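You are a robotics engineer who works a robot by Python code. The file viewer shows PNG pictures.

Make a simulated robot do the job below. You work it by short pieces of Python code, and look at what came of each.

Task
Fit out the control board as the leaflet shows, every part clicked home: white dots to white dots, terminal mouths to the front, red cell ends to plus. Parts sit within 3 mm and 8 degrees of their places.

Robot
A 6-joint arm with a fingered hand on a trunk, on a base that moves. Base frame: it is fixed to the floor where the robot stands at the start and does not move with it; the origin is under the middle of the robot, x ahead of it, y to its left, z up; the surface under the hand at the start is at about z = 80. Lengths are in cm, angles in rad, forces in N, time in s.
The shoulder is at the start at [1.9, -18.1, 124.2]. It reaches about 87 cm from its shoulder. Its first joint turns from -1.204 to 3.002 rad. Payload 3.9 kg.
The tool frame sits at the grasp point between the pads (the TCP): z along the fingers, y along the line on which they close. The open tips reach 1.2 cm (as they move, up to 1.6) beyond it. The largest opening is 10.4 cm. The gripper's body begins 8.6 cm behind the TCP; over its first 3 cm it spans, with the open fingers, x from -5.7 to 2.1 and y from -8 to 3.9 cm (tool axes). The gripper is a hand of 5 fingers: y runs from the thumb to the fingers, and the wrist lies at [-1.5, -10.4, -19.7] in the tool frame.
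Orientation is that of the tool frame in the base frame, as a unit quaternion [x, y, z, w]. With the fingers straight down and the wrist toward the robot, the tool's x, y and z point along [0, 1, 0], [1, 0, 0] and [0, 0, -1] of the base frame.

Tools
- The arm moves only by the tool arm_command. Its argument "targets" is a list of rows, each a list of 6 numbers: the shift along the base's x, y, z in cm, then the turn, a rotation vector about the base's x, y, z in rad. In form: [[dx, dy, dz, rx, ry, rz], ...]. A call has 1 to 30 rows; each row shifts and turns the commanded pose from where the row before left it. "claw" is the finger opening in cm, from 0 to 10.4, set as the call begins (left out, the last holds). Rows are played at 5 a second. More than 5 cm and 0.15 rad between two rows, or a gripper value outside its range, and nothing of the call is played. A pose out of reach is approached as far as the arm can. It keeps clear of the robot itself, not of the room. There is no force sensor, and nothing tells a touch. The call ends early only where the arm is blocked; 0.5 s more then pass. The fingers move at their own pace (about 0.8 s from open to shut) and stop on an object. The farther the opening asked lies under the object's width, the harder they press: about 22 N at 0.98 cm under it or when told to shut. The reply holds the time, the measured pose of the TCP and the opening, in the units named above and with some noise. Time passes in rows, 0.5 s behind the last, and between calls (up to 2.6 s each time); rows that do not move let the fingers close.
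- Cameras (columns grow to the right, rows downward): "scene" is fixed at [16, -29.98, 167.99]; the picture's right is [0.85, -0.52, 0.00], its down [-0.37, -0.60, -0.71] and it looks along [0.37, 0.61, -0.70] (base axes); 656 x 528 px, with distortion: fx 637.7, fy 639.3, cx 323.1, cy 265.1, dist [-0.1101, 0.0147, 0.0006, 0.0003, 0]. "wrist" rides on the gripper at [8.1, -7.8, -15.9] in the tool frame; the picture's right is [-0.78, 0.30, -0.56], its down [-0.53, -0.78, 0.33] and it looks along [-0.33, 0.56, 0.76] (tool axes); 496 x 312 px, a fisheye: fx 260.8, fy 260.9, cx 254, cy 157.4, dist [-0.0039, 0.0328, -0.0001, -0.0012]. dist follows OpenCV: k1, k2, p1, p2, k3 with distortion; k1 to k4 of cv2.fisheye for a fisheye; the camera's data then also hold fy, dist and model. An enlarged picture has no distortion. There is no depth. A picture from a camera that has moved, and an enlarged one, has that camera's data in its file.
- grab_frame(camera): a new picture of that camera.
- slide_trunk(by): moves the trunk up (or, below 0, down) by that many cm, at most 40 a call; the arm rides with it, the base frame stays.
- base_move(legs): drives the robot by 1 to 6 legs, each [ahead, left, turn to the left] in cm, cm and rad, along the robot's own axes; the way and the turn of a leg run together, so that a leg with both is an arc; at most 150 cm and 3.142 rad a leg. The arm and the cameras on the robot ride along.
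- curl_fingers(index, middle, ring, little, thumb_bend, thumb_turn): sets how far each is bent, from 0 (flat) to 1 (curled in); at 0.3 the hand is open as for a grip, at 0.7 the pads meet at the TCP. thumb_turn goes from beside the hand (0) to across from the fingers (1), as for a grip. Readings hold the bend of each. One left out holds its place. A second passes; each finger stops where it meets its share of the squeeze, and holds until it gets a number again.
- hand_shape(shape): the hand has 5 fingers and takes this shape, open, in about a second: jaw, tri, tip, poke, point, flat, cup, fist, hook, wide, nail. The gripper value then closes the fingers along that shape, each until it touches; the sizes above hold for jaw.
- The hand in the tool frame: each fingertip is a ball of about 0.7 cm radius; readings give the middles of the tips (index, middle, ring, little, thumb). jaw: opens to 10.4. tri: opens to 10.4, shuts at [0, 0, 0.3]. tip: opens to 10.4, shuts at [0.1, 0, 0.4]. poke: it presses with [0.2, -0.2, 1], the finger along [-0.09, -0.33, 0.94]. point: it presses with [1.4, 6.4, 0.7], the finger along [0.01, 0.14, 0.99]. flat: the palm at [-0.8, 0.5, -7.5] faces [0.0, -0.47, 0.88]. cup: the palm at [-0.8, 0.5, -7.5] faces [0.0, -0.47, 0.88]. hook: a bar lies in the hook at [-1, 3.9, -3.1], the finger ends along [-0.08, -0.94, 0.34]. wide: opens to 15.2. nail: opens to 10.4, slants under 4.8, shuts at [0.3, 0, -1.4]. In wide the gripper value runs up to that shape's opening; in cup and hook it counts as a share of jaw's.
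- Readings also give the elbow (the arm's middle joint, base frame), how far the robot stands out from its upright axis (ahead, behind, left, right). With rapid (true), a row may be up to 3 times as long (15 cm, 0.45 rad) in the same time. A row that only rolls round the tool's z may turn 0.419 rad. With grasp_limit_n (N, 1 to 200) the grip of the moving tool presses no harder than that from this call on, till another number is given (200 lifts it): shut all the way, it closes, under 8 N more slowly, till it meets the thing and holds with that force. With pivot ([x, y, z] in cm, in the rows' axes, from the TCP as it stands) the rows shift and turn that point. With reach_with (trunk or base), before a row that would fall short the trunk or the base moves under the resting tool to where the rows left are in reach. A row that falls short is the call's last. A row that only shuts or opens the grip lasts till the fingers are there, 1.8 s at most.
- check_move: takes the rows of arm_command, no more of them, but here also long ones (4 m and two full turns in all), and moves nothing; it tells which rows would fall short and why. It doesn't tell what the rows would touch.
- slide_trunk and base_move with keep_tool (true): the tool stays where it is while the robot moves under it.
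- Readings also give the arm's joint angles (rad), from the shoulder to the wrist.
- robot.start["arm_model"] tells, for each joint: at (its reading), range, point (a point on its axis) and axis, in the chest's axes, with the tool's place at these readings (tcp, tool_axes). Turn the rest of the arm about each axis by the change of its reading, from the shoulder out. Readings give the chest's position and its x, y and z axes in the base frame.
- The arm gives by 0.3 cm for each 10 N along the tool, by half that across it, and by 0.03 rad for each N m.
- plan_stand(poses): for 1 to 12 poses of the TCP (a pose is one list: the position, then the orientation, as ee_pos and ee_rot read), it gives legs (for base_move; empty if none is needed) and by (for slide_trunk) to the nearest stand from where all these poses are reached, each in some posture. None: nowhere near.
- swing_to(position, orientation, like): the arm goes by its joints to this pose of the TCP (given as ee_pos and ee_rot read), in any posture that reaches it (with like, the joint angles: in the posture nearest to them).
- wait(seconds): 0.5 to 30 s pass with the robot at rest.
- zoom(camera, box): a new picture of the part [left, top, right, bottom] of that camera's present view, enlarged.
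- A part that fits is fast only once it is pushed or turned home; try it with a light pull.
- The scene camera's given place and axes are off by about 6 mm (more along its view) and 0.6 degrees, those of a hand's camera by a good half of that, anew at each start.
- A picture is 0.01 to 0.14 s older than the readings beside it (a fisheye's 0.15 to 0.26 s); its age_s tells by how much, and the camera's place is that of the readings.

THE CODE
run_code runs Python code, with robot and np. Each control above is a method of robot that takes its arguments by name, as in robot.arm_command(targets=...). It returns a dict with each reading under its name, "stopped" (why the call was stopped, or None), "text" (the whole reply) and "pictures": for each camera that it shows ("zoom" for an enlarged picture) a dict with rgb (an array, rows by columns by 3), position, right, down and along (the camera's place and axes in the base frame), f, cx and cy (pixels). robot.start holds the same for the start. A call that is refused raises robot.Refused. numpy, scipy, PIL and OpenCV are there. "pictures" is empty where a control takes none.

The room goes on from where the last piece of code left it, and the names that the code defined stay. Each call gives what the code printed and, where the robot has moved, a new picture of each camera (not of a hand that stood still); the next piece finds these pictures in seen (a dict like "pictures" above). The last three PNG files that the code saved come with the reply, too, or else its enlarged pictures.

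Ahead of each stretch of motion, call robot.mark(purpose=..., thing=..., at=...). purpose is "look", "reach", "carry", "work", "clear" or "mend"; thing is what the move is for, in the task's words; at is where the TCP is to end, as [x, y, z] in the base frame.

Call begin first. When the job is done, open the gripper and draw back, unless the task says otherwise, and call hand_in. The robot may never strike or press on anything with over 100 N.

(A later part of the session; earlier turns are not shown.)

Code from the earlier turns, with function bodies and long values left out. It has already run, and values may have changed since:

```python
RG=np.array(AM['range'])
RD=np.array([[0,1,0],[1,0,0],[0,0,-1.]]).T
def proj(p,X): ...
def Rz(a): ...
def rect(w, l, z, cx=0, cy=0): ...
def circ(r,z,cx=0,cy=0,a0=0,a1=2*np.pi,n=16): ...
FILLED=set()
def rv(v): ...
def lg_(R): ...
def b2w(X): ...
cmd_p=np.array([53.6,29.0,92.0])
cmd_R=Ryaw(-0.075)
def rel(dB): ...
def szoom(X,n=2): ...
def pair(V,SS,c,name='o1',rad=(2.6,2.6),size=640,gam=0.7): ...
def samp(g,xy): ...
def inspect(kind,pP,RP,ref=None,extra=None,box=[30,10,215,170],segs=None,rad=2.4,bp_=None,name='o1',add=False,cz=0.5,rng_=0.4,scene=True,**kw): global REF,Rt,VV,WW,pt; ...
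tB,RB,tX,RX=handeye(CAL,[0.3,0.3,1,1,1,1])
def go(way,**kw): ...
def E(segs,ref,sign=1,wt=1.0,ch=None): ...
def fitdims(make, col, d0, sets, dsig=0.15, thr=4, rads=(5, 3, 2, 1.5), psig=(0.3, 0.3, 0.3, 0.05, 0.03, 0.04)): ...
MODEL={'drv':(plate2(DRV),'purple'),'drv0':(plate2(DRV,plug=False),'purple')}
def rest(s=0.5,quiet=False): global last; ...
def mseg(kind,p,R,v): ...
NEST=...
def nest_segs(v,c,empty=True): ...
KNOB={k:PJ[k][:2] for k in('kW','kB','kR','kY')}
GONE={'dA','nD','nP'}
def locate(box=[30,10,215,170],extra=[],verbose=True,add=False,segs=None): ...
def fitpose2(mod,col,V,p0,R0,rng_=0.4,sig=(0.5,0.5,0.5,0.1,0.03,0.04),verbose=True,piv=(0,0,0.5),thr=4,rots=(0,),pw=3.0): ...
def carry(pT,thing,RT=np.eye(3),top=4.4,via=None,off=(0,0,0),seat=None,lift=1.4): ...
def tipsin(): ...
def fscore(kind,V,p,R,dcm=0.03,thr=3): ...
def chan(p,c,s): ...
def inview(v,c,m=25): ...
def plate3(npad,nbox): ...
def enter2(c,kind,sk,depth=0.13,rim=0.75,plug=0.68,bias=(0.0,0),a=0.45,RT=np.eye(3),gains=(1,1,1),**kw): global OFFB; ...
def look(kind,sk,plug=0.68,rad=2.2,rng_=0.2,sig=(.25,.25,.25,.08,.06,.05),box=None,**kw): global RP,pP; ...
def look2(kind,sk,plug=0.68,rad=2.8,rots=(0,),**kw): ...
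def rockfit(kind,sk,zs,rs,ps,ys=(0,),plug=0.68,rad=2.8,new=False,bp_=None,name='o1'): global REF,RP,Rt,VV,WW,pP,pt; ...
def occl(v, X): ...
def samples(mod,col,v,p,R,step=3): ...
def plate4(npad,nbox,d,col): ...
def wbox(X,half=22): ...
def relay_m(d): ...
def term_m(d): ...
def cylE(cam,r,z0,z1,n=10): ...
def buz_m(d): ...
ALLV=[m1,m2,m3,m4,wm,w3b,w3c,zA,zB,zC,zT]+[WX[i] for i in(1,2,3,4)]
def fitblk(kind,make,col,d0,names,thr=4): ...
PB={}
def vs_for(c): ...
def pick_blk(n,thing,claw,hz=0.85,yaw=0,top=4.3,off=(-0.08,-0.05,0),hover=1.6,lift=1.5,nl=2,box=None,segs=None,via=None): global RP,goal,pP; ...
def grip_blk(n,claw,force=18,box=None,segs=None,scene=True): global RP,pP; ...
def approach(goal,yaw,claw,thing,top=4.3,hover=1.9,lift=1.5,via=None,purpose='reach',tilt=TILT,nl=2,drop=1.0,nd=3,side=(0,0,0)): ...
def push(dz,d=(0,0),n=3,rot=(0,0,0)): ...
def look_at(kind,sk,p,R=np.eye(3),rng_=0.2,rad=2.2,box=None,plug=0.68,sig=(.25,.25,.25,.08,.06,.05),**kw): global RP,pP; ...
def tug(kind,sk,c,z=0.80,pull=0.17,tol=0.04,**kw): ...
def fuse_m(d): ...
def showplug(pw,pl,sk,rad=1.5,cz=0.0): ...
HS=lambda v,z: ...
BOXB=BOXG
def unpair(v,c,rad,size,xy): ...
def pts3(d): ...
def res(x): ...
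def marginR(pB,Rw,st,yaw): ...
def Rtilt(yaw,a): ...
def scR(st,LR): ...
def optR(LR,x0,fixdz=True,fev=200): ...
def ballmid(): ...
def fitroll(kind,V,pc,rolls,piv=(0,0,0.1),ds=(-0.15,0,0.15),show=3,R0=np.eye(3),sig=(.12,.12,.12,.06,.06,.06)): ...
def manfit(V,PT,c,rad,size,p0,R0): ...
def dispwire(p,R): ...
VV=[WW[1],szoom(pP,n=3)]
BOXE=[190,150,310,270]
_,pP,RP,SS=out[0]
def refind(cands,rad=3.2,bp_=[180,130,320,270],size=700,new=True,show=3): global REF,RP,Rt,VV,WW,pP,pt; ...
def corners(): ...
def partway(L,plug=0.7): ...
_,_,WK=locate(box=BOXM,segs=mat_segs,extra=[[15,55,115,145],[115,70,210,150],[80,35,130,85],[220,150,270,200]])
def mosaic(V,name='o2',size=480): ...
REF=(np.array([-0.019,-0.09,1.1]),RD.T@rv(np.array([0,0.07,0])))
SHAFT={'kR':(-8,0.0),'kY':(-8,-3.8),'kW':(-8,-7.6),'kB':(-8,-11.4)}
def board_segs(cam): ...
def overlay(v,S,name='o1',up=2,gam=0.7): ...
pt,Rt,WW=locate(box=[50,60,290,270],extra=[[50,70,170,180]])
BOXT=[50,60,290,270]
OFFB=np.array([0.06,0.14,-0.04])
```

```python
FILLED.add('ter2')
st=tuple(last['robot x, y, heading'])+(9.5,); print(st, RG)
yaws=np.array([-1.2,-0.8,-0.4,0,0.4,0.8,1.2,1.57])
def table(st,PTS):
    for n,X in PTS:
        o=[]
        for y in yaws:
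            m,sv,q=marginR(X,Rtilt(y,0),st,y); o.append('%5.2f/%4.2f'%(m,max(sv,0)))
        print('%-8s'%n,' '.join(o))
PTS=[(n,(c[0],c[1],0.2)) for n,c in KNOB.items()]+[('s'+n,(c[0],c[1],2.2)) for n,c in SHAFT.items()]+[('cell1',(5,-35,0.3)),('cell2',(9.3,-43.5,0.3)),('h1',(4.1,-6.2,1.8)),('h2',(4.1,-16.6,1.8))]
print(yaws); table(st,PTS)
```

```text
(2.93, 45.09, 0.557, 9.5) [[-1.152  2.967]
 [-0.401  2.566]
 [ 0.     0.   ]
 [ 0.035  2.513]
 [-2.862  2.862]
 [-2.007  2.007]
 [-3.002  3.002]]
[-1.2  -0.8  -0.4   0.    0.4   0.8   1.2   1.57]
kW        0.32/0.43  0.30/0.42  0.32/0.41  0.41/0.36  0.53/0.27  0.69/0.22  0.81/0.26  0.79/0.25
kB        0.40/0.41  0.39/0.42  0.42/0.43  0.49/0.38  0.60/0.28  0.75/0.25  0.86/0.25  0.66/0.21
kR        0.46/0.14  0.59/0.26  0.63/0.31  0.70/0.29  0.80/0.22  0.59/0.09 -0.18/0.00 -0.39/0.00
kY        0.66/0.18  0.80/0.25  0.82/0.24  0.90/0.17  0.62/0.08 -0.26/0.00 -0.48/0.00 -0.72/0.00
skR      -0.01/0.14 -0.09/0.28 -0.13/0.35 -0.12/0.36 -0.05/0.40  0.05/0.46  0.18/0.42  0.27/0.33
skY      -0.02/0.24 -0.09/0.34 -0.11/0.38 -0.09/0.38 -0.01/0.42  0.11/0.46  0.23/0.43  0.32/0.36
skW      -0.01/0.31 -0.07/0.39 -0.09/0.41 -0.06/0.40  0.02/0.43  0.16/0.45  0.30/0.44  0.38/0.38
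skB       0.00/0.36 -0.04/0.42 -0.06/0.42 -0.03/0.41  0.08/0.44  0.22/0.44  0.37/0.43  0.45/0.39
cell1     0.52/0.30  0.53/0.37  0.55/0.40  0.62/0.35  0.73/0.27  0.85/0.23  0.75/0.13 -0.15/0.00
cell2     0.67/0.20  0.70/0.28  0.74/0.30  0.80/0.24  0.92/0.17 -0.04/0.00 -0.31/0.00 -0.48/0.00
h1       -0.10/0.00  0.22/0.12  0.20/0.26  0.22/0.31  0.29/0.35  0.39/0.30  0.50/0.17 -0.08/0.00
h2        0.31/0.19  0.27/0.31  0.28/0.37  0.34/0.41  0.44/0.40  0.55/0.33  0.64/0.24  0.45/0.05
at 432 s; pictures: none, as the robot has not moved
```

```python
KCOL={'kR':'red','kY':'yellow','kW':'white','kB':'blue'}
def knob_m(d):
    r,rt,hh,rf=d
    def f(cam):
        a=np.arctan2(cam[1],cam[0]); el=np.arcsin(np.clip(r/np.hypot(cam[0],cam[1]),0,0.9))
        S=E(circ(rt,hh-0.03,0,0,a+np.pi/2+0.15,a+3*np.pi/2-0.15,12),(0,0,hh/2),1,1.5)+E(circ(r,0.03,0,0,a-np.pi/2+el,a+np.pi/2-el,12),(0,0,hh/2))
        for s in(-1,1):
            x,y=r*np.cos(a+s*(np.pi/2-el)),r*np.sin(a+s*(np.pi/2-el)); S+=E([np.array([[x,y,0.08],[x,y,hh-0.2]])],(0,0,hh/2),1,1.5)
        return S
    return f
SK={n:szoom([c[0],c[1],-0.4],n=4) for n,c in KNOB.items()}
def vs_k(c): return [v for v in ALLV+list(WK[1:4]) if all(inview(v,np.array(c)+o,4) for o in([1.1,1.2,1],[-1.1,-1.2,-0.7],[1.1,-1.2,1],[-1.1,1.2,-0.7]))]
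KV={}
for n,c in KNOB.items():
    KV[n]=[SK[n]]+[v for v in vs_k([*c,-0.4]) if samp(chan(v,KCOL[n],1.0),proj(v,np.array([c[0],c[1],0.25])))[0]>(30 if n!='kW' else 150)]
    print(n,len(KV[n]),[ (v['position'].round(0).tolist(),round(v['f']/((np.array([*c,0])-v['position'])@v['along']))) for v in KV[n]])
c=KNOB['kR']; d,ps=fitdims(knob_m,'red',[0.92,0.86,1.33,0.8],[(KV['kR'],np.array([*c,-1.05]),np.eye(3))],dsig=0.1,thr=6,rads=(4,3,2,1.5),psig=(0.2,0.2,0.02,0.003,0.003,0.01))
for n in KNOB: MODEL[n]=(knob_m(d),KCOL[n])
V=KV['kR'][:1]+KV['kR'][-2:]
pair(V,[[mseg('kR',*ps[0],v)] for v in V],ps[0][0]+[0,0,0.7],rad=(1.8,)*3,size=600)
```

```text
kW 5 [([-43.0, -93.0, 86.0], 35), ([-43.0, -93.0, 86.0], 35), ([-17.0, -24.0, 26.0], 40), ([-43.0, -93.0, 86.0], 35), ([-43.0, -93.0, 86.0], 35)]
kB 4 [([-43.0, -93.0, 86.0], 34), ([-43.0, -93.0, 86.0], 34), ([-17.0, -24.0, 26.0], 37), ([-43.0, -93.0, 86.0], 35)]
kR 5 [([-43.0, -93.0, 86.0], 33), ([-43.0, -93.0, 86.0], 33), ([-17.0, -24.0, 26.0], 36), ([-13.0, -40.0, 17.0], 44), ([-4.0, -43.0, 18.0], 82)]
kY 3 [([-43.0, -93.0, 86.0], 36), ([-43.0, -93.0, 86.0], 36), ([-27.0, -14.0, 40.0], 17)]
dims [0.938 0.873 1.415 0.8  ]
  pose [ 10.294 -34.836  -1.081] [ 0.001 -0.001 -0.001]
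at 432 s; pictures: o1.png
```

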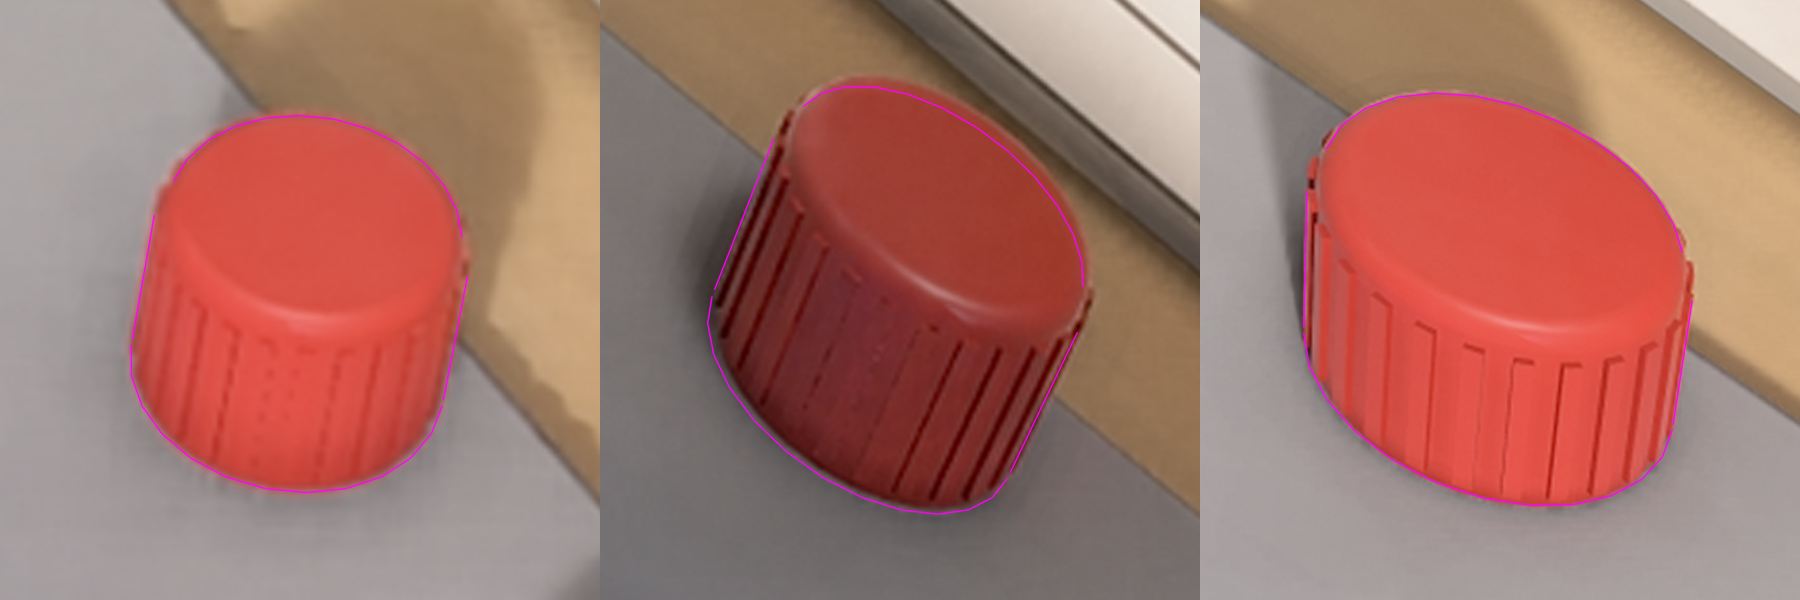

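```python
dK=[0.93,0.87,1.40,0.8]
for n in KNOB:
    MODEL[n]=(knob_m(dK),KCOL[n])
    p,R,_=fitpose2(*MODEL[n],KV[n],np.array([*KNOB[n],-1.06]),np.eye(3),rng_=0.1,sig=(.2,.2,.01,.003,.003,.01),thr=5)
    KNOB[n]=p[:2]; PB[n]=(n,np.r_[p[:2],-1.06],np.eye(3))
def mat_segs(v):
    S=[]
    for n,c in NEST.items(): S+=nest_segs(v,c)
    for n,c in KNOB.items():
        if n not in GONE: S+=list(mseg(n,PB[n][1],np.eye(3),v))
    return np.array(S)
PRE=1
goal=pick_blk('kR','red knob',2.0,hz=0.9,yaw=0.3,top=4.8,lift=1.5,off=(0.1,0.0,0.2))
```

```text
part [ -6.667 -36.067  -1.06 ] rot [0. 0. 0.] | seen [1.0, 0.89, 0.94, 0.94, 0.94] med 0.41
part [ -2.338 -35.552  -1.061] rot [ 0. -0. -0.] | seen [0.86, 0.86, 0.92, 0.86] med 0.32
part [ 10.286 -34.837  -1.059] rot [ 0.  0. -0.] | seen [1.0, 1.0, 0.8, 0.76, 0.94] med 0.47
part [  8.88  -51.372  -1.059] rot [-0.  0. -0.] | seen [1.0, 1.0, 1.0] med 0.35
t 436.6 ee [72.62 24.24 83.64] ee-cmd [ 0.101 -0.001 -0.027] [ 0.001 -0.003 -0.002] w 1.91 tips [0.03, 1.72, 0.43] [0.02, -1.65, 0.3]
fit [ 0.104  0.06   0.022  0.    -0.    -0.   ] (10, 0.38, 0.7) | tool in B [ 10.413 -34.891   1.931] [ 0.005 -0.038  0.298] by reading [ 10.517 -34.831   1.953]
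part [ 10.312 -34.796  -1.063] rot [-0.002  0.001 -0.   ] | seen [0.89, 0.84] med 0.52
in tool [ 0.122 -0.184  2.989] [-0.007  0.04  -0.298]
tips in part [[1.75, 0.44, 2.63], [-1.47, -0.56, 2.63]] w 1.91
vision-cmd [-0.003 -0.054 -0.049]
at 437 s; pictures: scene, wrist, o1.png
```

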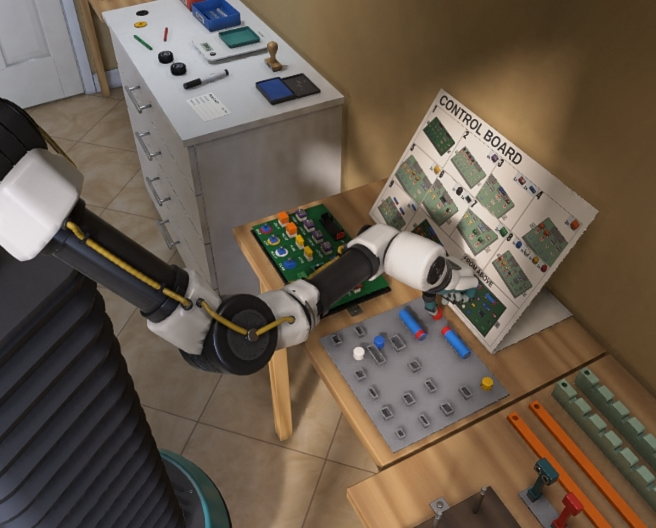

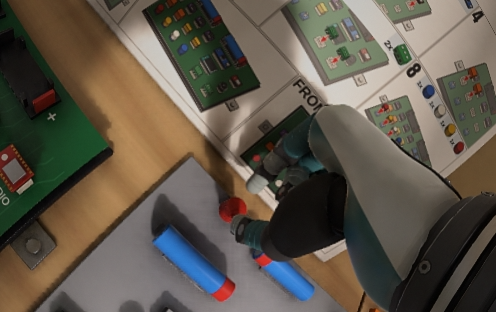

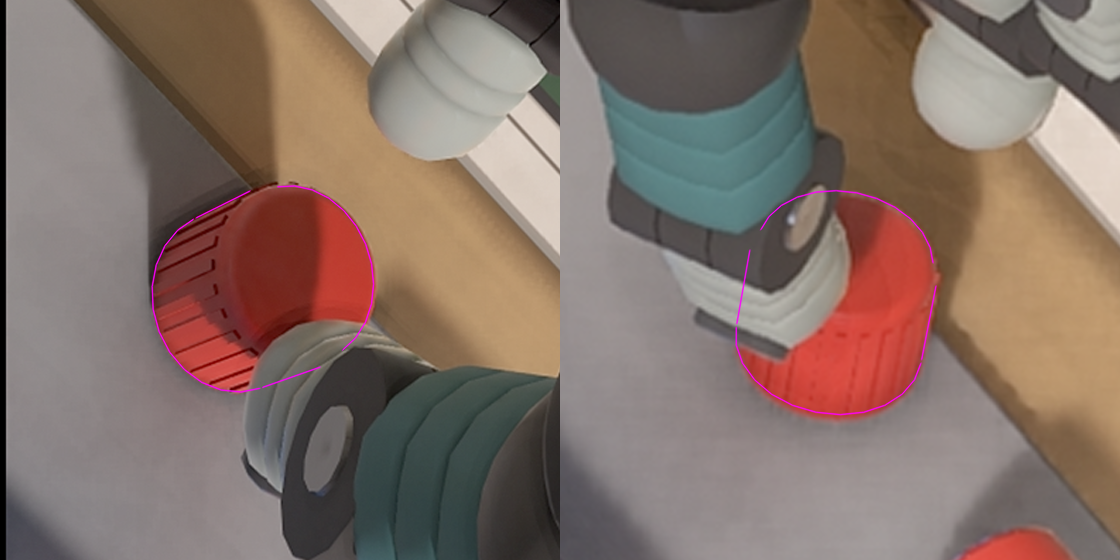

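```python
BT=np.array([0.04,-0.09,0.38])
goal=pP+[0,0,0.9]-Rt@BT; print(goal)
grip_blk('kR',2.8,force=6)
```

```text
[ 10.396 -34.812   0.221]
t 439.6 ee [72.47 24.31 81.97] ee-cmd [-0.037 -0.013  0.014] [ 0.001 -0.003 -0.002] w 1.33 tips [0.0, 1.23, 0.47] [-0.05, -1.53, 0.17]
numpy/_core/fromnumeric.py:3860: RuntimeWarning: Mean of empty slice.
  return _methods._mean(a, axis=axis, dtype=dtype,
numpy/_core/_methods.py:144: RuntimeWarning: invalid value encountered in divide
  ret = ret.dtype.type(ret / rcount)
Traceback (most recent call last):
  File "code163", line 6, in grip_blk
    pP,RP=inspect(k,p,R,box=box or BOXM,segs=segs or mat_segs,rng_=0.1,scene=scene,rad=2.2,sig=(.15,.15,.12,.06,.06,.06),thr=4); tipsin(); print('tool',pt)
          ~~~~~~~^^^^^^^^^^^^^^^^^^^^^^^^^^^^^^^^^^^^^^^^^^^^^^^^^^^^^^^^^^^^^^^^^^^^^^^^^^^^^^^^^^^^^^^^^^^^^^^^^^^^^^^^^^^^^^
  File "code42", line 4, in inspect
    pt,Rt,WW=locate(box=box,extra=[bp_ or BOXP],segs=segs,add=add)
             ~~~~~~^^^^^^^^^^^^^^^^^^^^^^^^^^^^^^^^^^^^^^^^^^^^^^^
  File "code63", line 4, in locate
    S2=split(S,3); d=coarse([w],[S2[free(w,S2[:,0])&free(w,S2[:,1])]])
                     ~~~~~~^^^^^^^^^^^^^^^^^^^^^^^^^^^^^^^^^^^^^^^^^^^
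  File "code71", line 3, in coarse
    def coarse(*a,**k): return _coarse(*a,**k)+[0.011,0.012,0.013]
                               ~~~~~~~~~~~~~~~^~~~~~~~~~~~~~~~~~~~
TypeError: unsupported operand type(s) for +: 'NoneType' and 'list'
at 440 s; pictures: scene, wrist, 2088_zoom.png, 2089_zoom.png
```

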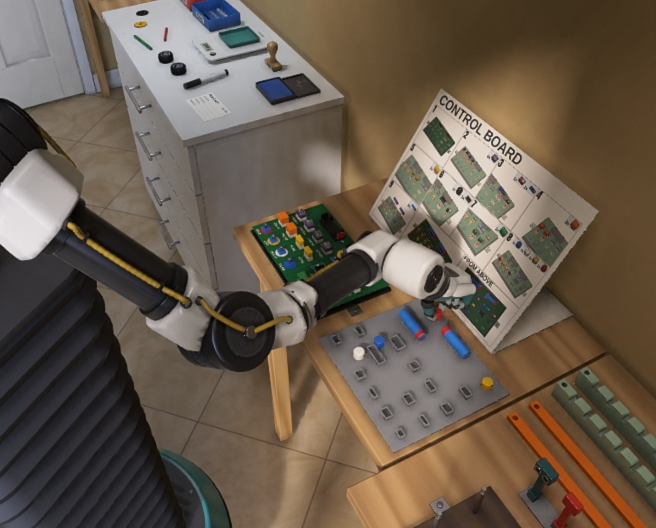

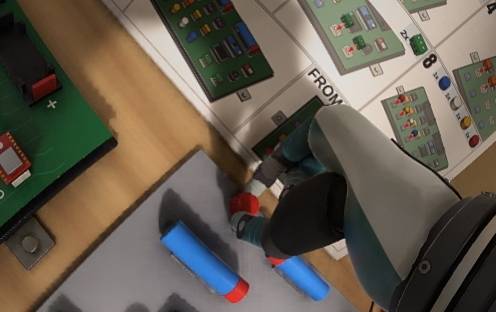

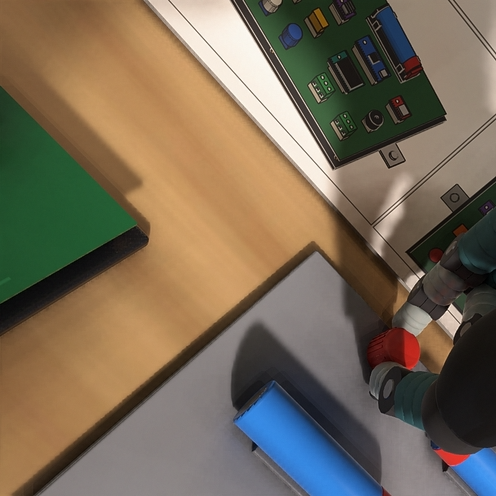

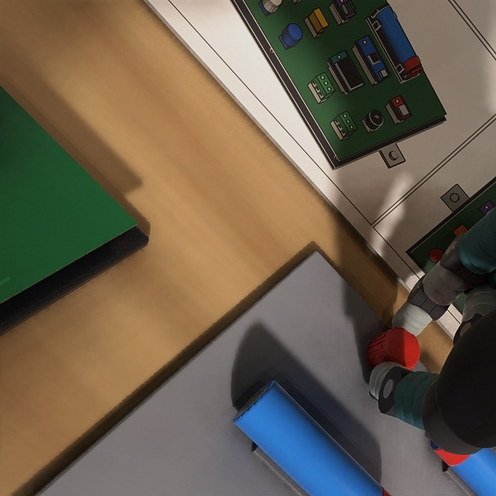

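```python
def cell_m(d):
    r,L,b0,b1=d
    def f(cam):
        a=np.arctan2(cam[2],cam[0]); el=np.arcsin(np.clip(r/np.hypot(cam[0],cam[2]),0,0.9)); P=lambda t,y,rr=r:np.array([rr*np.cos(t),y,rr*np.sin(t)]); S=[]
        for s in(-1,1):
            t=a+s*(np.pi/2-el)
            S+=E([[P(t,-L/2+b1+0.1),P(t,0.6)],[P(t,0.6),P(t,L/2-0.15)]],(0,0.6,0),1,1.0,'blue')+E([[P(t,-L/2+b0+0.05),P(t,-L/2+b1-0.05)]],(0,-L/2+0.7,0),1,1.5,'red')
        def arcs(y,t0,t1,dy,ch,wt,n=8):
            T=np.linspace(t0,t1,n+1)
            return [E([[P(T[i],y),P(T[i+1],y)]],P((T[i]+T[i+1])/2,y+dy) if dy else (0,y,0),1,wt,ch)[0] for i in range(n)]
        k=np.pi/2-el-0.3
        S+=arcs(-L/2+b1,a-k,a+k,-0.3,'red',2.5)+arcs(-L/2+b0,a-k,a+k,0.3,'red',2.0)
        if cam[1]<L/2: S+=arcs(L/2-0.02,a-k,a+k,-0.3,'blue',2.0)
        else: S+=arcs(L/2-0.02,a+np.pi-k,a+np.pi+k,0,'blue',2.0)
        return S
    return f
def vs_c(c): return [v for v in ALLV+list(WK[1:4]) if all(inview(v,np.array(c)+o,2) for o in([0.9,3.3,0.5],[-0.9,-3.3,-0.5],[0.9,-3.3,0.5],[-0.9,3.3,-0.5])) and samp(chan(v,'blue',1.0),proj(v,np.array([c[0],c[1],0.6])))[0]>20]
V1,V2=vs_c([5,-35,-0.1]),vs_c([9.3,-43.5,-0.1]); print(len(V1),len(V2))
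sets=[(V1,np.array([5,-35,-0.12]),np.eye(3)),(V2,np.array([9.3,-43.5,-0.12]),Rz(np.pi))]
dC,psC=fitdims(cell_m,'blue',[0.9,6.5,0.1,1.3],sets,dsig=0.15,thr=6,rads=(8,5,3,2,1.5),psig=(0.4,0.4,0.1,0.01,0.003,0.03))
MODEL['cell']=(cell_m(dC),'blue')
pair([V1[0],V1[-1]],[[mseg('cell',*psC[0],v)] for v in(V1[0],V1[-1])],psC[0][0],rad=(4.2,4.2),size=600,name='o1')
pair([V2[0],V2[-1]],[[mseg('cell',*psC[1],v)] for v in(V2[0],V2[-1])],psC[1][0],rad=(4.2,4.2),size=600,name='o2')
```

```text
4 2
dims [0.882 6.606 0.124 1.127]
  pose [  4.826 -35.107  -0.236] [-0.011  0.    -0.006]
  pose [  9.97  -43.499  -1.31 ] [-0.    -0.    -3.139]
at 440 s; pictures: o1.png, o2.png
```

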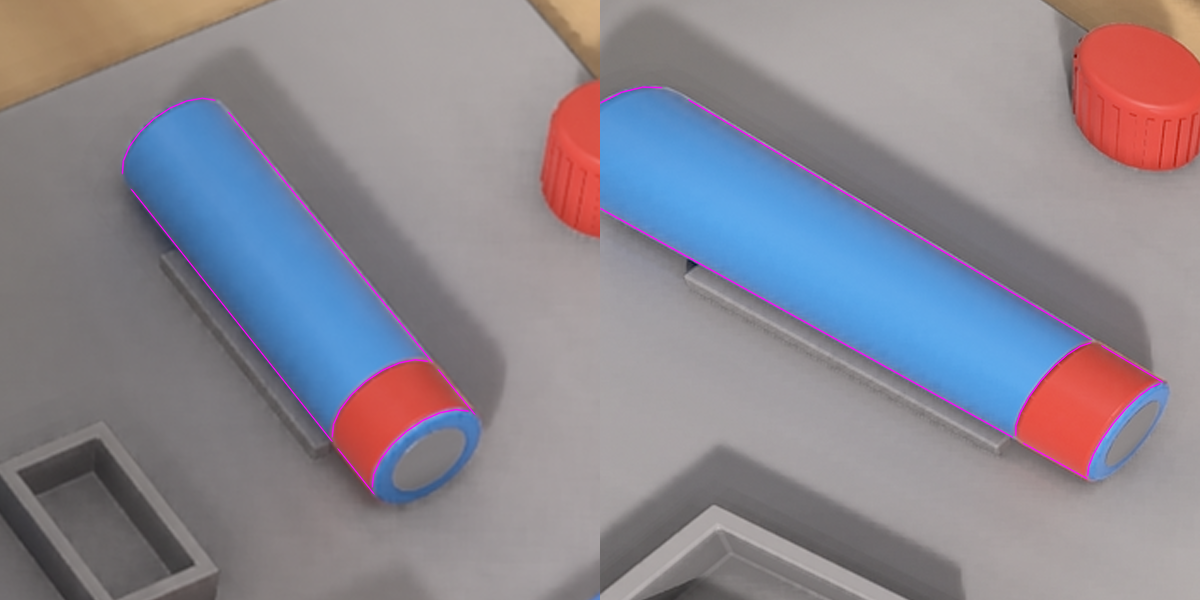

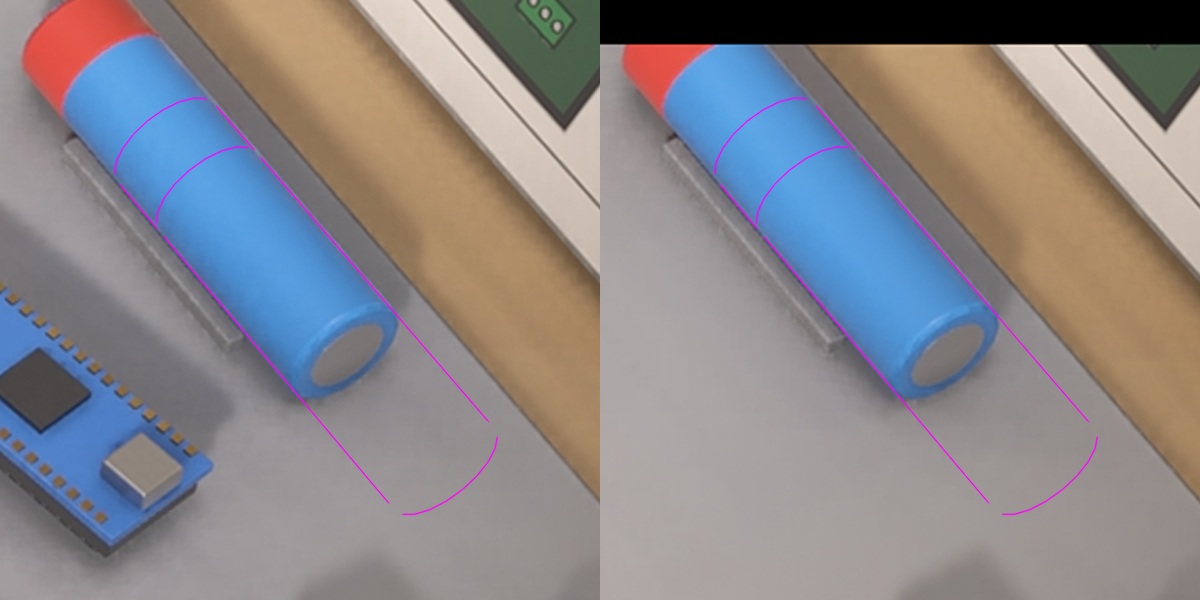

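```python
V2=V2[:1]+[WK[2]]
best=max(((fscore('cell',V2,np.array([u,v,-0.15]),Rz(np.pi)),u,v) for u in np.arange(9.0,10.0,0.1) for v in np.arange(-43.6,-42.0,0.1))); print(best)
sets=[(V1,np.array([4.8,-35.15,-0.15]),np.eye(3)),(V2,np.array([best[1],best[2],-0.15]),Rz(np.pi))]
dC,psC=fitdims(cell_m,'blue',[0.9,6.5,0.1,1.1],sets,dsig=0.05,thr=6,rads=(5,3,2,1.5),psig=(0.3,0.3,0.02,0.003,0.003,0.03))
MODEL['cell']=(cell_m(dC),'blue'); PB['c1']=('cell',)+psC[0]; PB['c2']=('cell',)+psC[1]
pair([V2[0],V2[-1]],[[mseg('cell',*psC[1],v)] for v in(V2[0],V2[-1])],psC[1][0],rad=(4.8,4.8),size=600,name='o2')
def mat_segs(v):
    S=[]
    for n,c in NEST.items(): S+=nest_segs(v,c)
    for n,c in KNOB.items():
        if n not in GONE: S+=list(mseg(n,PB[n][1],np.eye(3),v))
    for n in('c1','c2'):
        if n not in GONE: S+=list(mseg('cell',PB[n][1],PB[n][2],v))
    return np.array(S)
GONE.add('kR'); BOXK=[130,150,330,312]
pP,RP=inspect('kR',pP,RP,box=BOXK,segs=mat_segs,rng_=0.1,rad=2.2,sig=(.15,.15,.12,.06,.06,.01),thr=4); tipsin(); print('tool',pt,'vision-cmd',pt-RB.T@(cmd_p-tB))
```

```text
(np.float64(1.6437247881448025), np.float64(9.299999999999999), np.float64(-41.99999999999998))
dims [0.882 6.539 0.088 1.081]
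  pose [  4.824 -35.086  -0.234] [-0.004  0.    -0.003]
  pose [  9.288 -41.921  -0.179] [-0.     0.     3.141]
fit [ 0.019  0.122  0.118  0.002  0.001 -0.002] (345, 0.22, 0.91) | tool in B [ 10.344 -34.895   0.165] [ 0.004 -0.039  0.3  ] by reading [ 10.363 -34.773   0.283]
part [ 10.193 -34.839  -1.094] rot [ 0.006  0.014 -0.   ] | seen [0.84, 1.0] med 0.39
in tool [ 0.1   -0.177  1.253] [ 0.004  0.052 -0.301]
tips in part [[1.33, 0.32, 0.85], [-1.3, -0.55, 1.02]] w 1.33
tool [ 10.344 -34.895   0.165] vision-cmd [-0.055 -0.137 -0.104]
at 440 s; pictures: o2.png, o1.png
```

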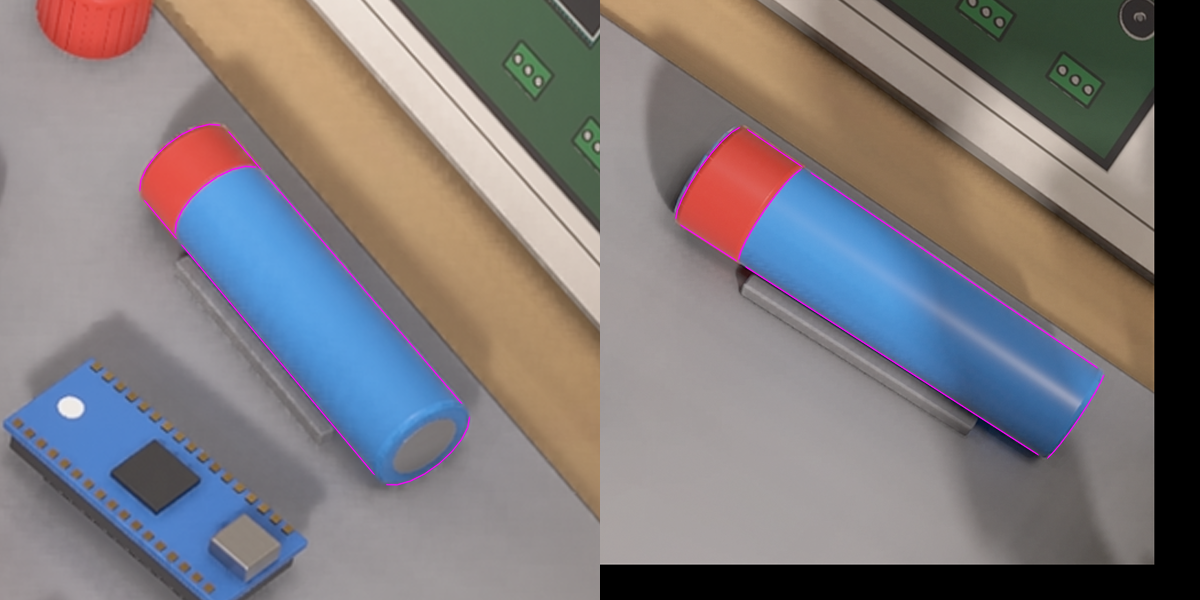

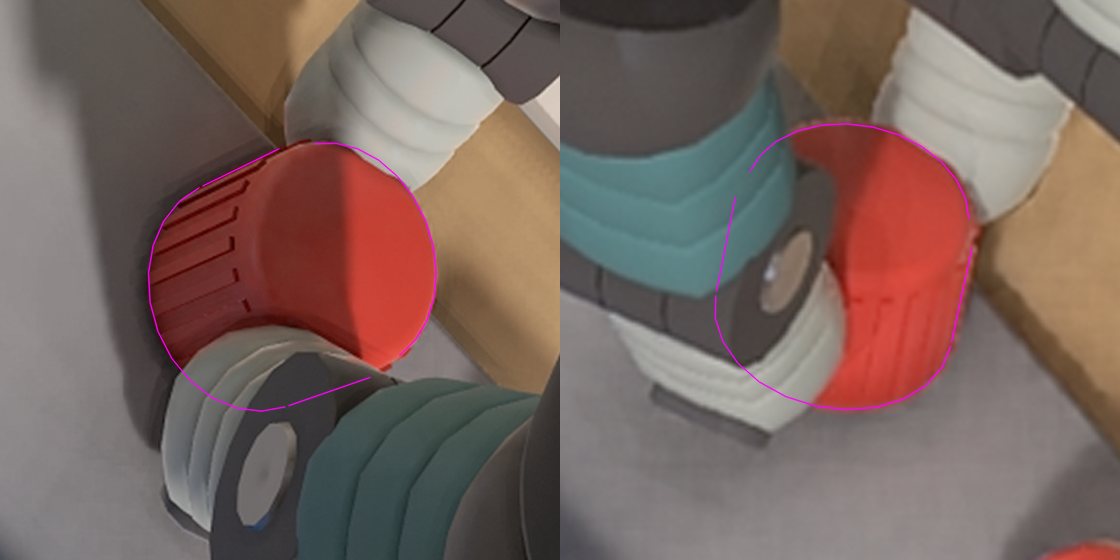

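```python
KSIG=(.25,.25,.25,.08,.08,.005)
def carry_knob(n,thing,yaw,top=4.9,z=1.9):
    global REF
    y0=lg_(Rt@RD.T)[2]; REF=(REF[0],REF[1]@Rz(-(yaw-y0)))
    carry([*SHAFT[n],z],thing,off=-OFFB,top=top,lift=1.6)
def shaft(n): return lambda v:np.array(circ(0.3,1.5,*SHAFT[n],n=12)+rect(1.4,1.4,0.5,*SHAFT[n]))
def lookk(n,p=None,box=None,rng_=0.2,scene=True,sig=KSIG):
    global pP,RP
    kw=dict(ref=REF) if p is None else {}
    pP,RP=inspect(n,None if p is None else np.array(p,float),None if p is None else np.eye(3),box=box or BOXB,extra=shaft(n),rad=2.2,cz=0.3,rng_=rng_,sig=sig,thr=3,bp_=BOXE,scene=scene,**kw); tipsin(); print('vision-cmd',pt-RB.T@(cmd_p-tB))
OFFB=np.array([0.05,0.2,-0.04])
carry_knob('kR','red knob',1.25)
lookk('kR',box=[130,110,380,312])
```

```text
t 443.8 ee [56.87 60.33 84.9 ] ee-cmd [-0.018  0.066 -0.003] [ 0.001  0.001 -0.006] w 1.32 tips [0.0, 1.23, 0.47] [0.06, -1.58, 0.31]
fit [-0.19   0.001  0.028  0.    -0.001 -0.001] (281, 0.32, 0.74) | tool in B [-7.766 -0.057  3.17 ] [ 0.023 -0.05   1.245] by reading [-7.956 -0.056  3.199]
part [-7.92  -0.169  1.892] rot [-0.001 -0.001 -0.005] | seen [0.91, 0.53] med 0.41
in tool [ 0.122 -0.22   1.268] [-0.024  0.049 -1.25 ]
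tips in part [[0.55, 1.3, 0.87], [-0.39, -1.35, 0.89]] w 1.32
vision-cmd [ 0.167  0.063 -0.032]
at 444 s; pictures: scene, wrist, o1.png
```

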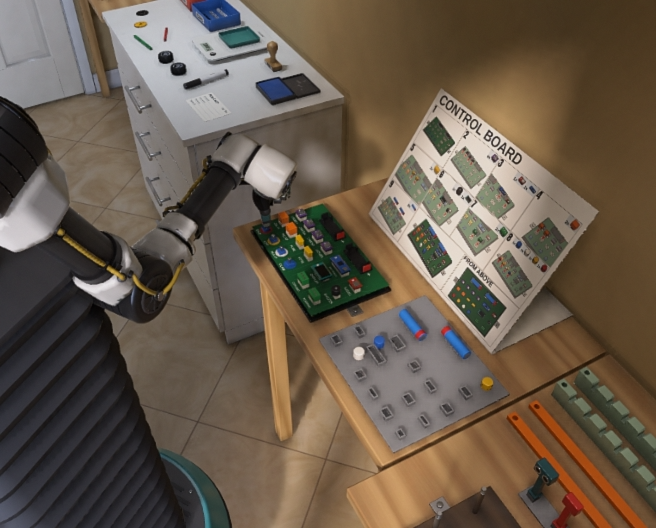

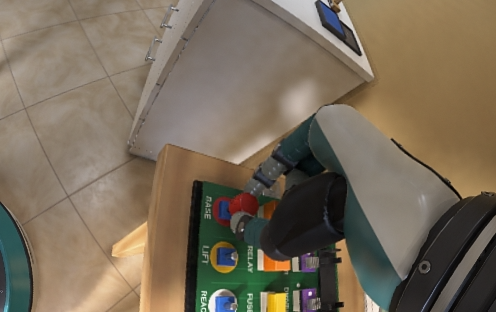

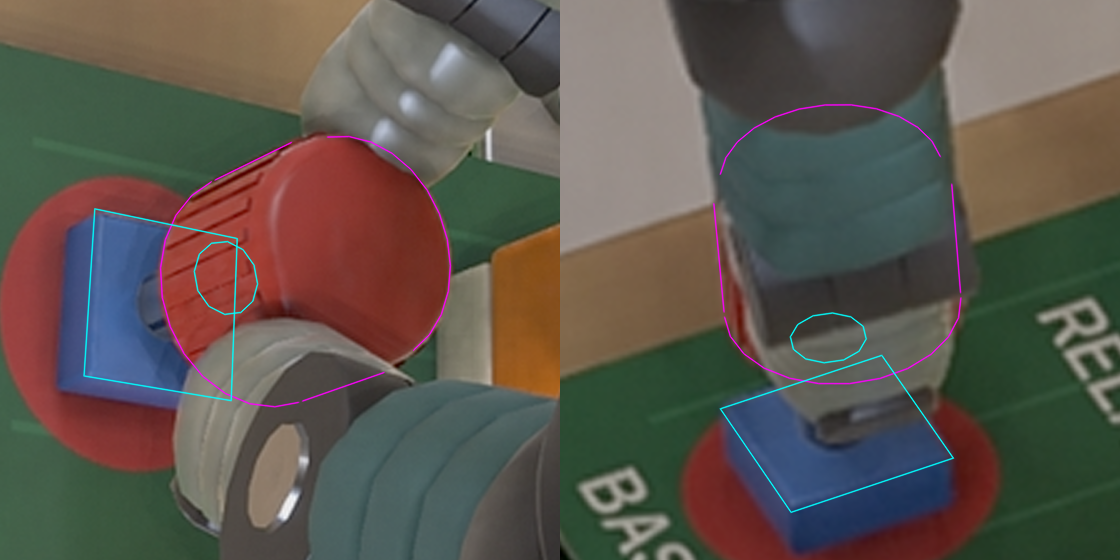

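```python
KS1=(.15,.15,.04,.05,.05,.005)
def enterk(n,depth=0.22,a=0.6,box=None,scene=False,g=0.7):
    global OFFB
    m=pt-RB.T@(cmd_p-tB); OFFB=OFFB*(1-a)+m*a; c=SHAFT[n]
    d=np.array([c[0]-pP[0],c[1]-pP[1],1.5-depth-pP[2]])+(m-OFFB)
    w=-lg_(RP)*np.array([g,g,0]); R1=rv(RB@w)@cmd_R; d=d-np.cross(w,pP-pt); k=3 if d[2]<-0.3 else 2
    go([(rel(np.r_[d[:2]*min(1,i*2/k),d[2]*(i/k)**1.2]),R1) for i in range(1,k+1)],quiet=True); rest(quiet=True)
    lookk(n,box=box,scene=scene,rng_=0.1,sig=KSIG if scene else KS1); print('OFFB',OFFB)
BK=[130,110,380,312]
lookk('kR',box=BK,scene=False,rng_=0.1,sig=KS1)
enterk('kR',box=BK,a=0.7)
```

```text
fit [-0.189  0.     0.027  0.    -0.001 -0.001] (280, 0.32, 0.73) | tool in B [-7.767 -0.056  3.172] [ 0.023 -0.05   1.245] by reading [-7.956 -0.056  3.199]
part [-7.927 -0.171  1.898] rot [-0.001  0.001 -0.006] | seen [0.89] med 0.47
in tool [ 0.127 -0.224  1.263] [-0.023  0.051 -1.25 ]
tips in part [[0.56, 1.3, 0.87], [-0.39, -1.35, 0.88]] w 1.32
vision-cmd [ 0.165  0.064 -0.03 ]
fit [-0.213 -0.113 -0.038  0.    -0.    -0.   ] (272, 0.3, 0.74) | tool in B [-7.745  0.087  2.556] [ 0.024 -0.049  1.244] by reading [-7.958 -0.026  2.519]
part [-7.986 -0.018  1.285] rot [ 0.017  0.018 -0.006] | seen [0.91] med 0.63
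in tool [ 0.205 -0.24   1.259] [ 0.002  0.053 -1.251]
tips in part [[0.62, 1.31, 0.85], [-0.32, -1.34, 0.9]] w 1.32
vision-cmd [ 0.227  0.077 -0.031]
OFFB [ 0.131  0.105 -0.033]
at 445 s; pictures: scene, wrist, o1.png
```

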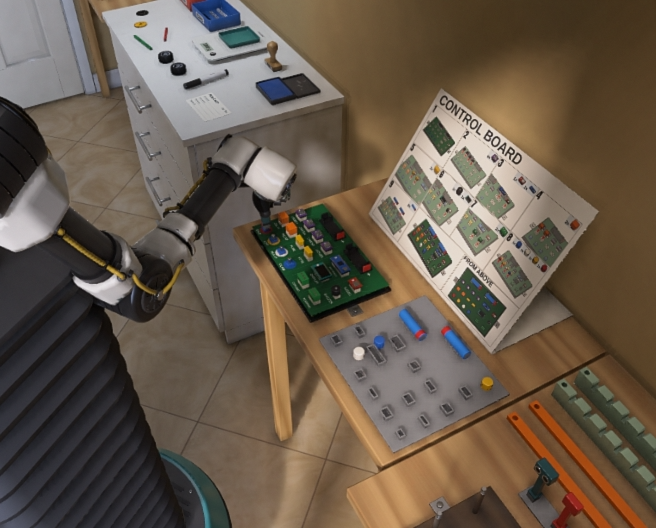

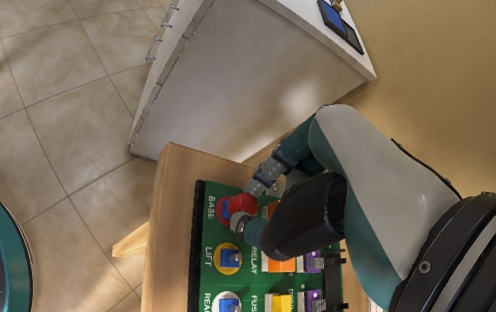

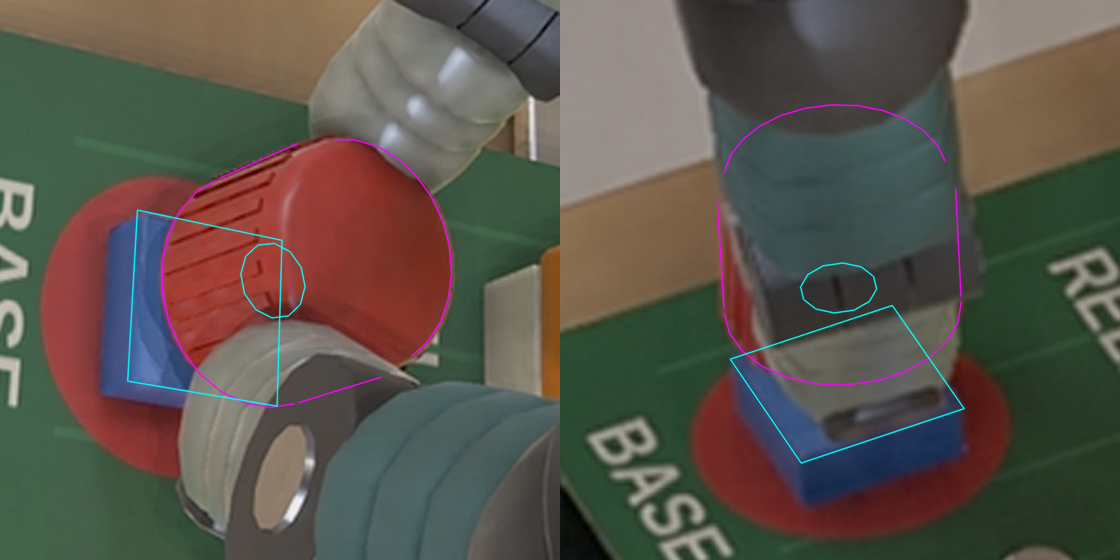

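```python
robot.mark(purpose='work',thing='red knob',at=b2w(pt-[0,0,0.73]).round(1).tolist())
go([(rel([-0.08,0,-0.25]),cmd_R),(rel([-0.11,0,-0.7]),cmd_R),(rel([-0.12,0,-1.2]),cmd_R)],claw=0,grasp_limit_n=9,quiet=True); rest(quiet=True)
def onshaft(n,zs=np.arange(0.45,1.35,0.05),box=None):
    # knob is on its shaft: place known, height and lean sought
    global pt,Rt,WW,VV,pP,RP,REF
    pt,Rt,WW=locate(box=box or BK,extra=[BOXE]); c=SHAFT[n]; VV=[WW[1],szoom([*c,1.3])]
    sc_=[fscore(n,VV[:1],np.array([*c,z]),np.eye(3)) for z in zs]; z=zs[int(np.argmax(sc_))]
    pP,RP,SS=fitpose2(*MODEL[n],VV[:1],np.array([*c,z]),np.eye(3),rng_=0,sig=(.02,.02,.15,.02,.02,.005),thr=3); REF=(Rt.T@(pP-pt),Rt.T@RP)
    tipsin(); print('vision-cmd',pt-RB.T@(cmd_p-tB))
    pair(VV,[[mseg(n,pP,RP,v),shaft(n)(v)] for v in VV],pP+[0,0,0.3],rad=(2.2,2.2),size=560)
onshaft('kR')
```

```text
fit [-0.157 -0.071  0.043  0.001 -0.    -0.002] (250, 0.37, 0.72) | tool in B [-7.82   0.164  1.866] [ 0.024 -0.054  1.244] by reading [-7.977  0.093  1.909]
part [-8.007  0.008  0.733] rot [-0.001 -0.     0.   ] | seen [0.88] med 0.81
tips in part [[0.59, 1.34, 0.73], [-0.27, -1.38, 0.7]] w 1.21
vision-cmd [0.272 0.155 0.478]
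at 447 s; pictures: scene, wrist, o1.png
```

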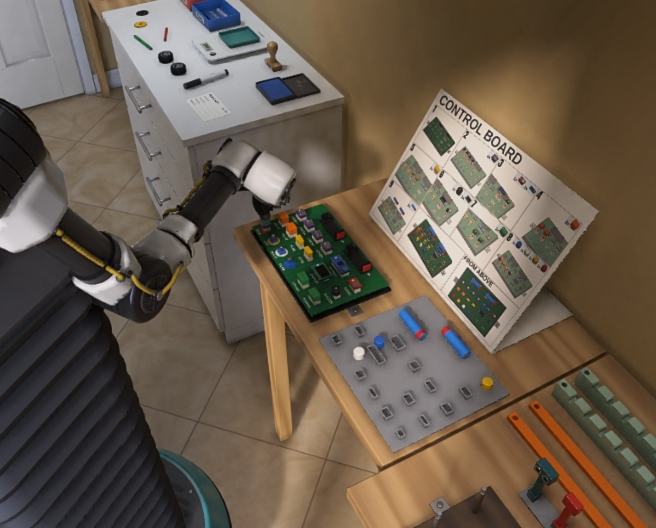

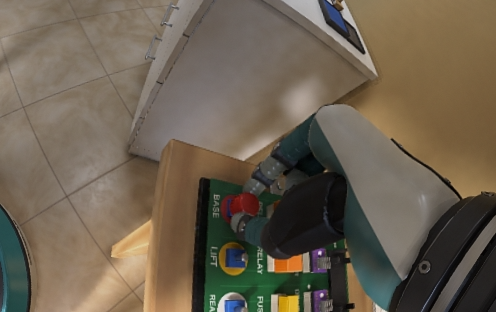

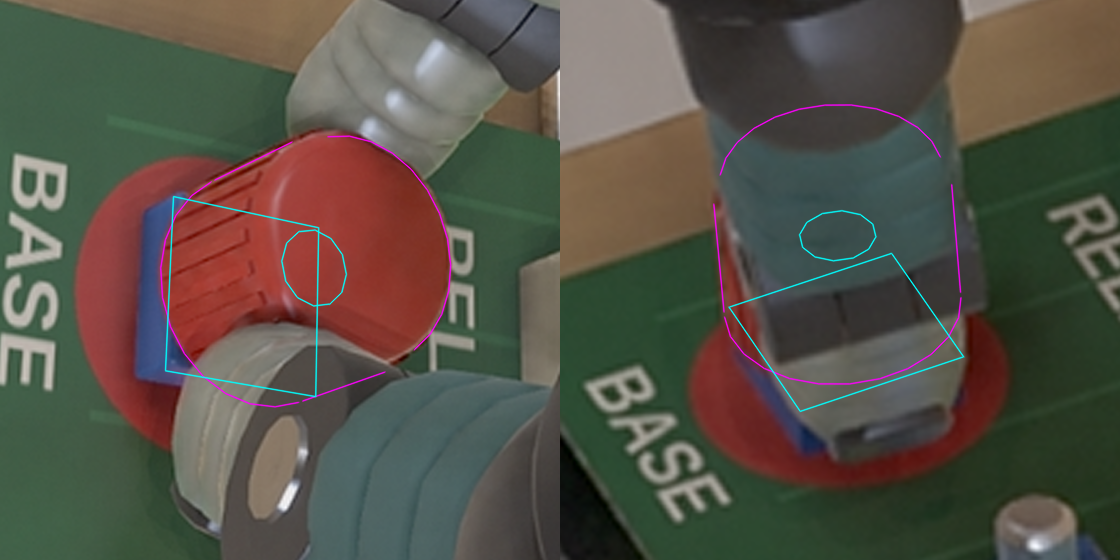

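```python
go([(rel([-0.03,-0.03,-0.14]),cmd_R),(rel([-0.04,-0.05,-0.28]),cmd_R)],claw=0,grasp_limit_n=11,quiet=True); rest(quiet=True)
onshaft('kR')
```

```text
fit [-0.225 -0.05   0.062  0.001  0.    -0.002] (238, 0.34, 0.73) | tool in B [-7.803  0.15   1.587] [ 0.022 -0.059  1.245] by reading [-8.027  0.099  1.649]
part [-8.005  0.004  0.711] rot [-0.002 -0.001  0.   ] | seen [0.98] med 0.39
tips in part [[0.42, 1.35, 0.57], [-0.35, -1.21, 0.5]] w 1.31
vision-cmd [0.329 0.19  0.48 ]
at 448 s; pictures: scene, wrist, o1.png
```

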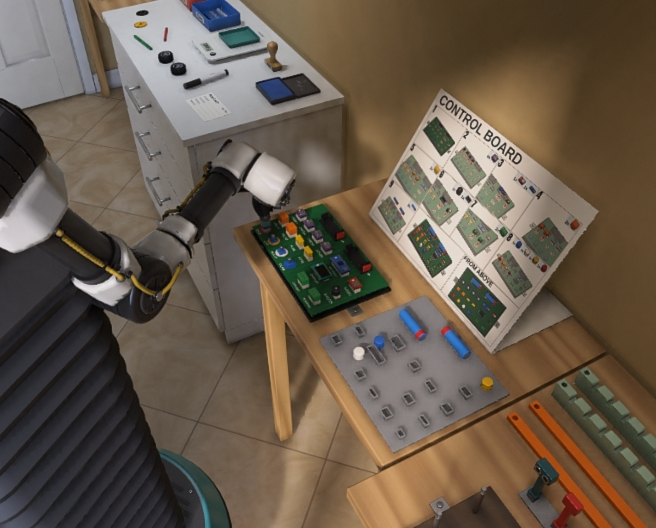

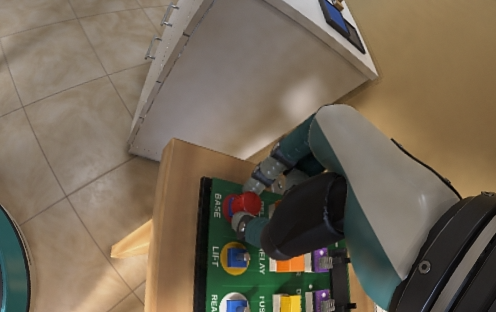

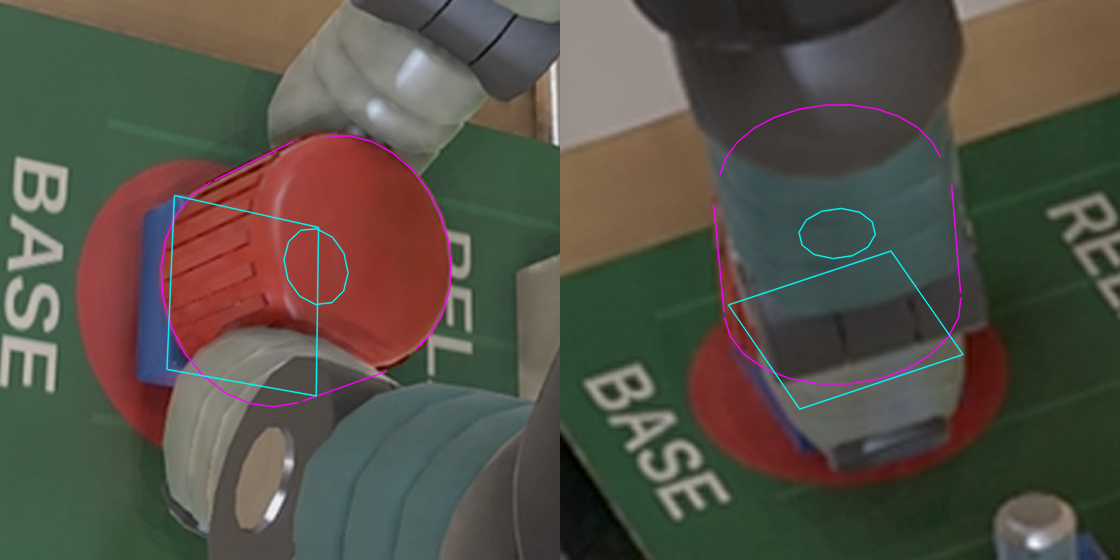

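```python
m=pt-RB.T@(cmd_p-tB); dz=m[2]-OFFB[2]+0.38
go([(rel([0.08,0.03,dz*0.6]),cmd_R),(rel([0.12,0.06,dz]),cmd_R)],claw=0,grasp_limit_n=9,quiet=True); rest(quiet=True)
onshaft('kR')
```

```text
fit [-0.113 -0.145 -0.032  0.001 -0.    -0.001] (254, 0.39, 0.73) | tool in B [-7.827  0.14   1.961] [ 0.024 -0.048  1.248] by reading [-7.939 -0.004  1.929]
part [-8.007  0.007  0.726] rot [-0.001  0.     0.   ] | seen [0.86] med 0.81
tips in part [[0.51, 1.36, 0.89], [-0.4, -1.38, 0.87]] w 1.35
vision-cmd [ 0.186  0.121 -0.04 ]
at 449 s; pictures: scene, wrist, o1.png
```

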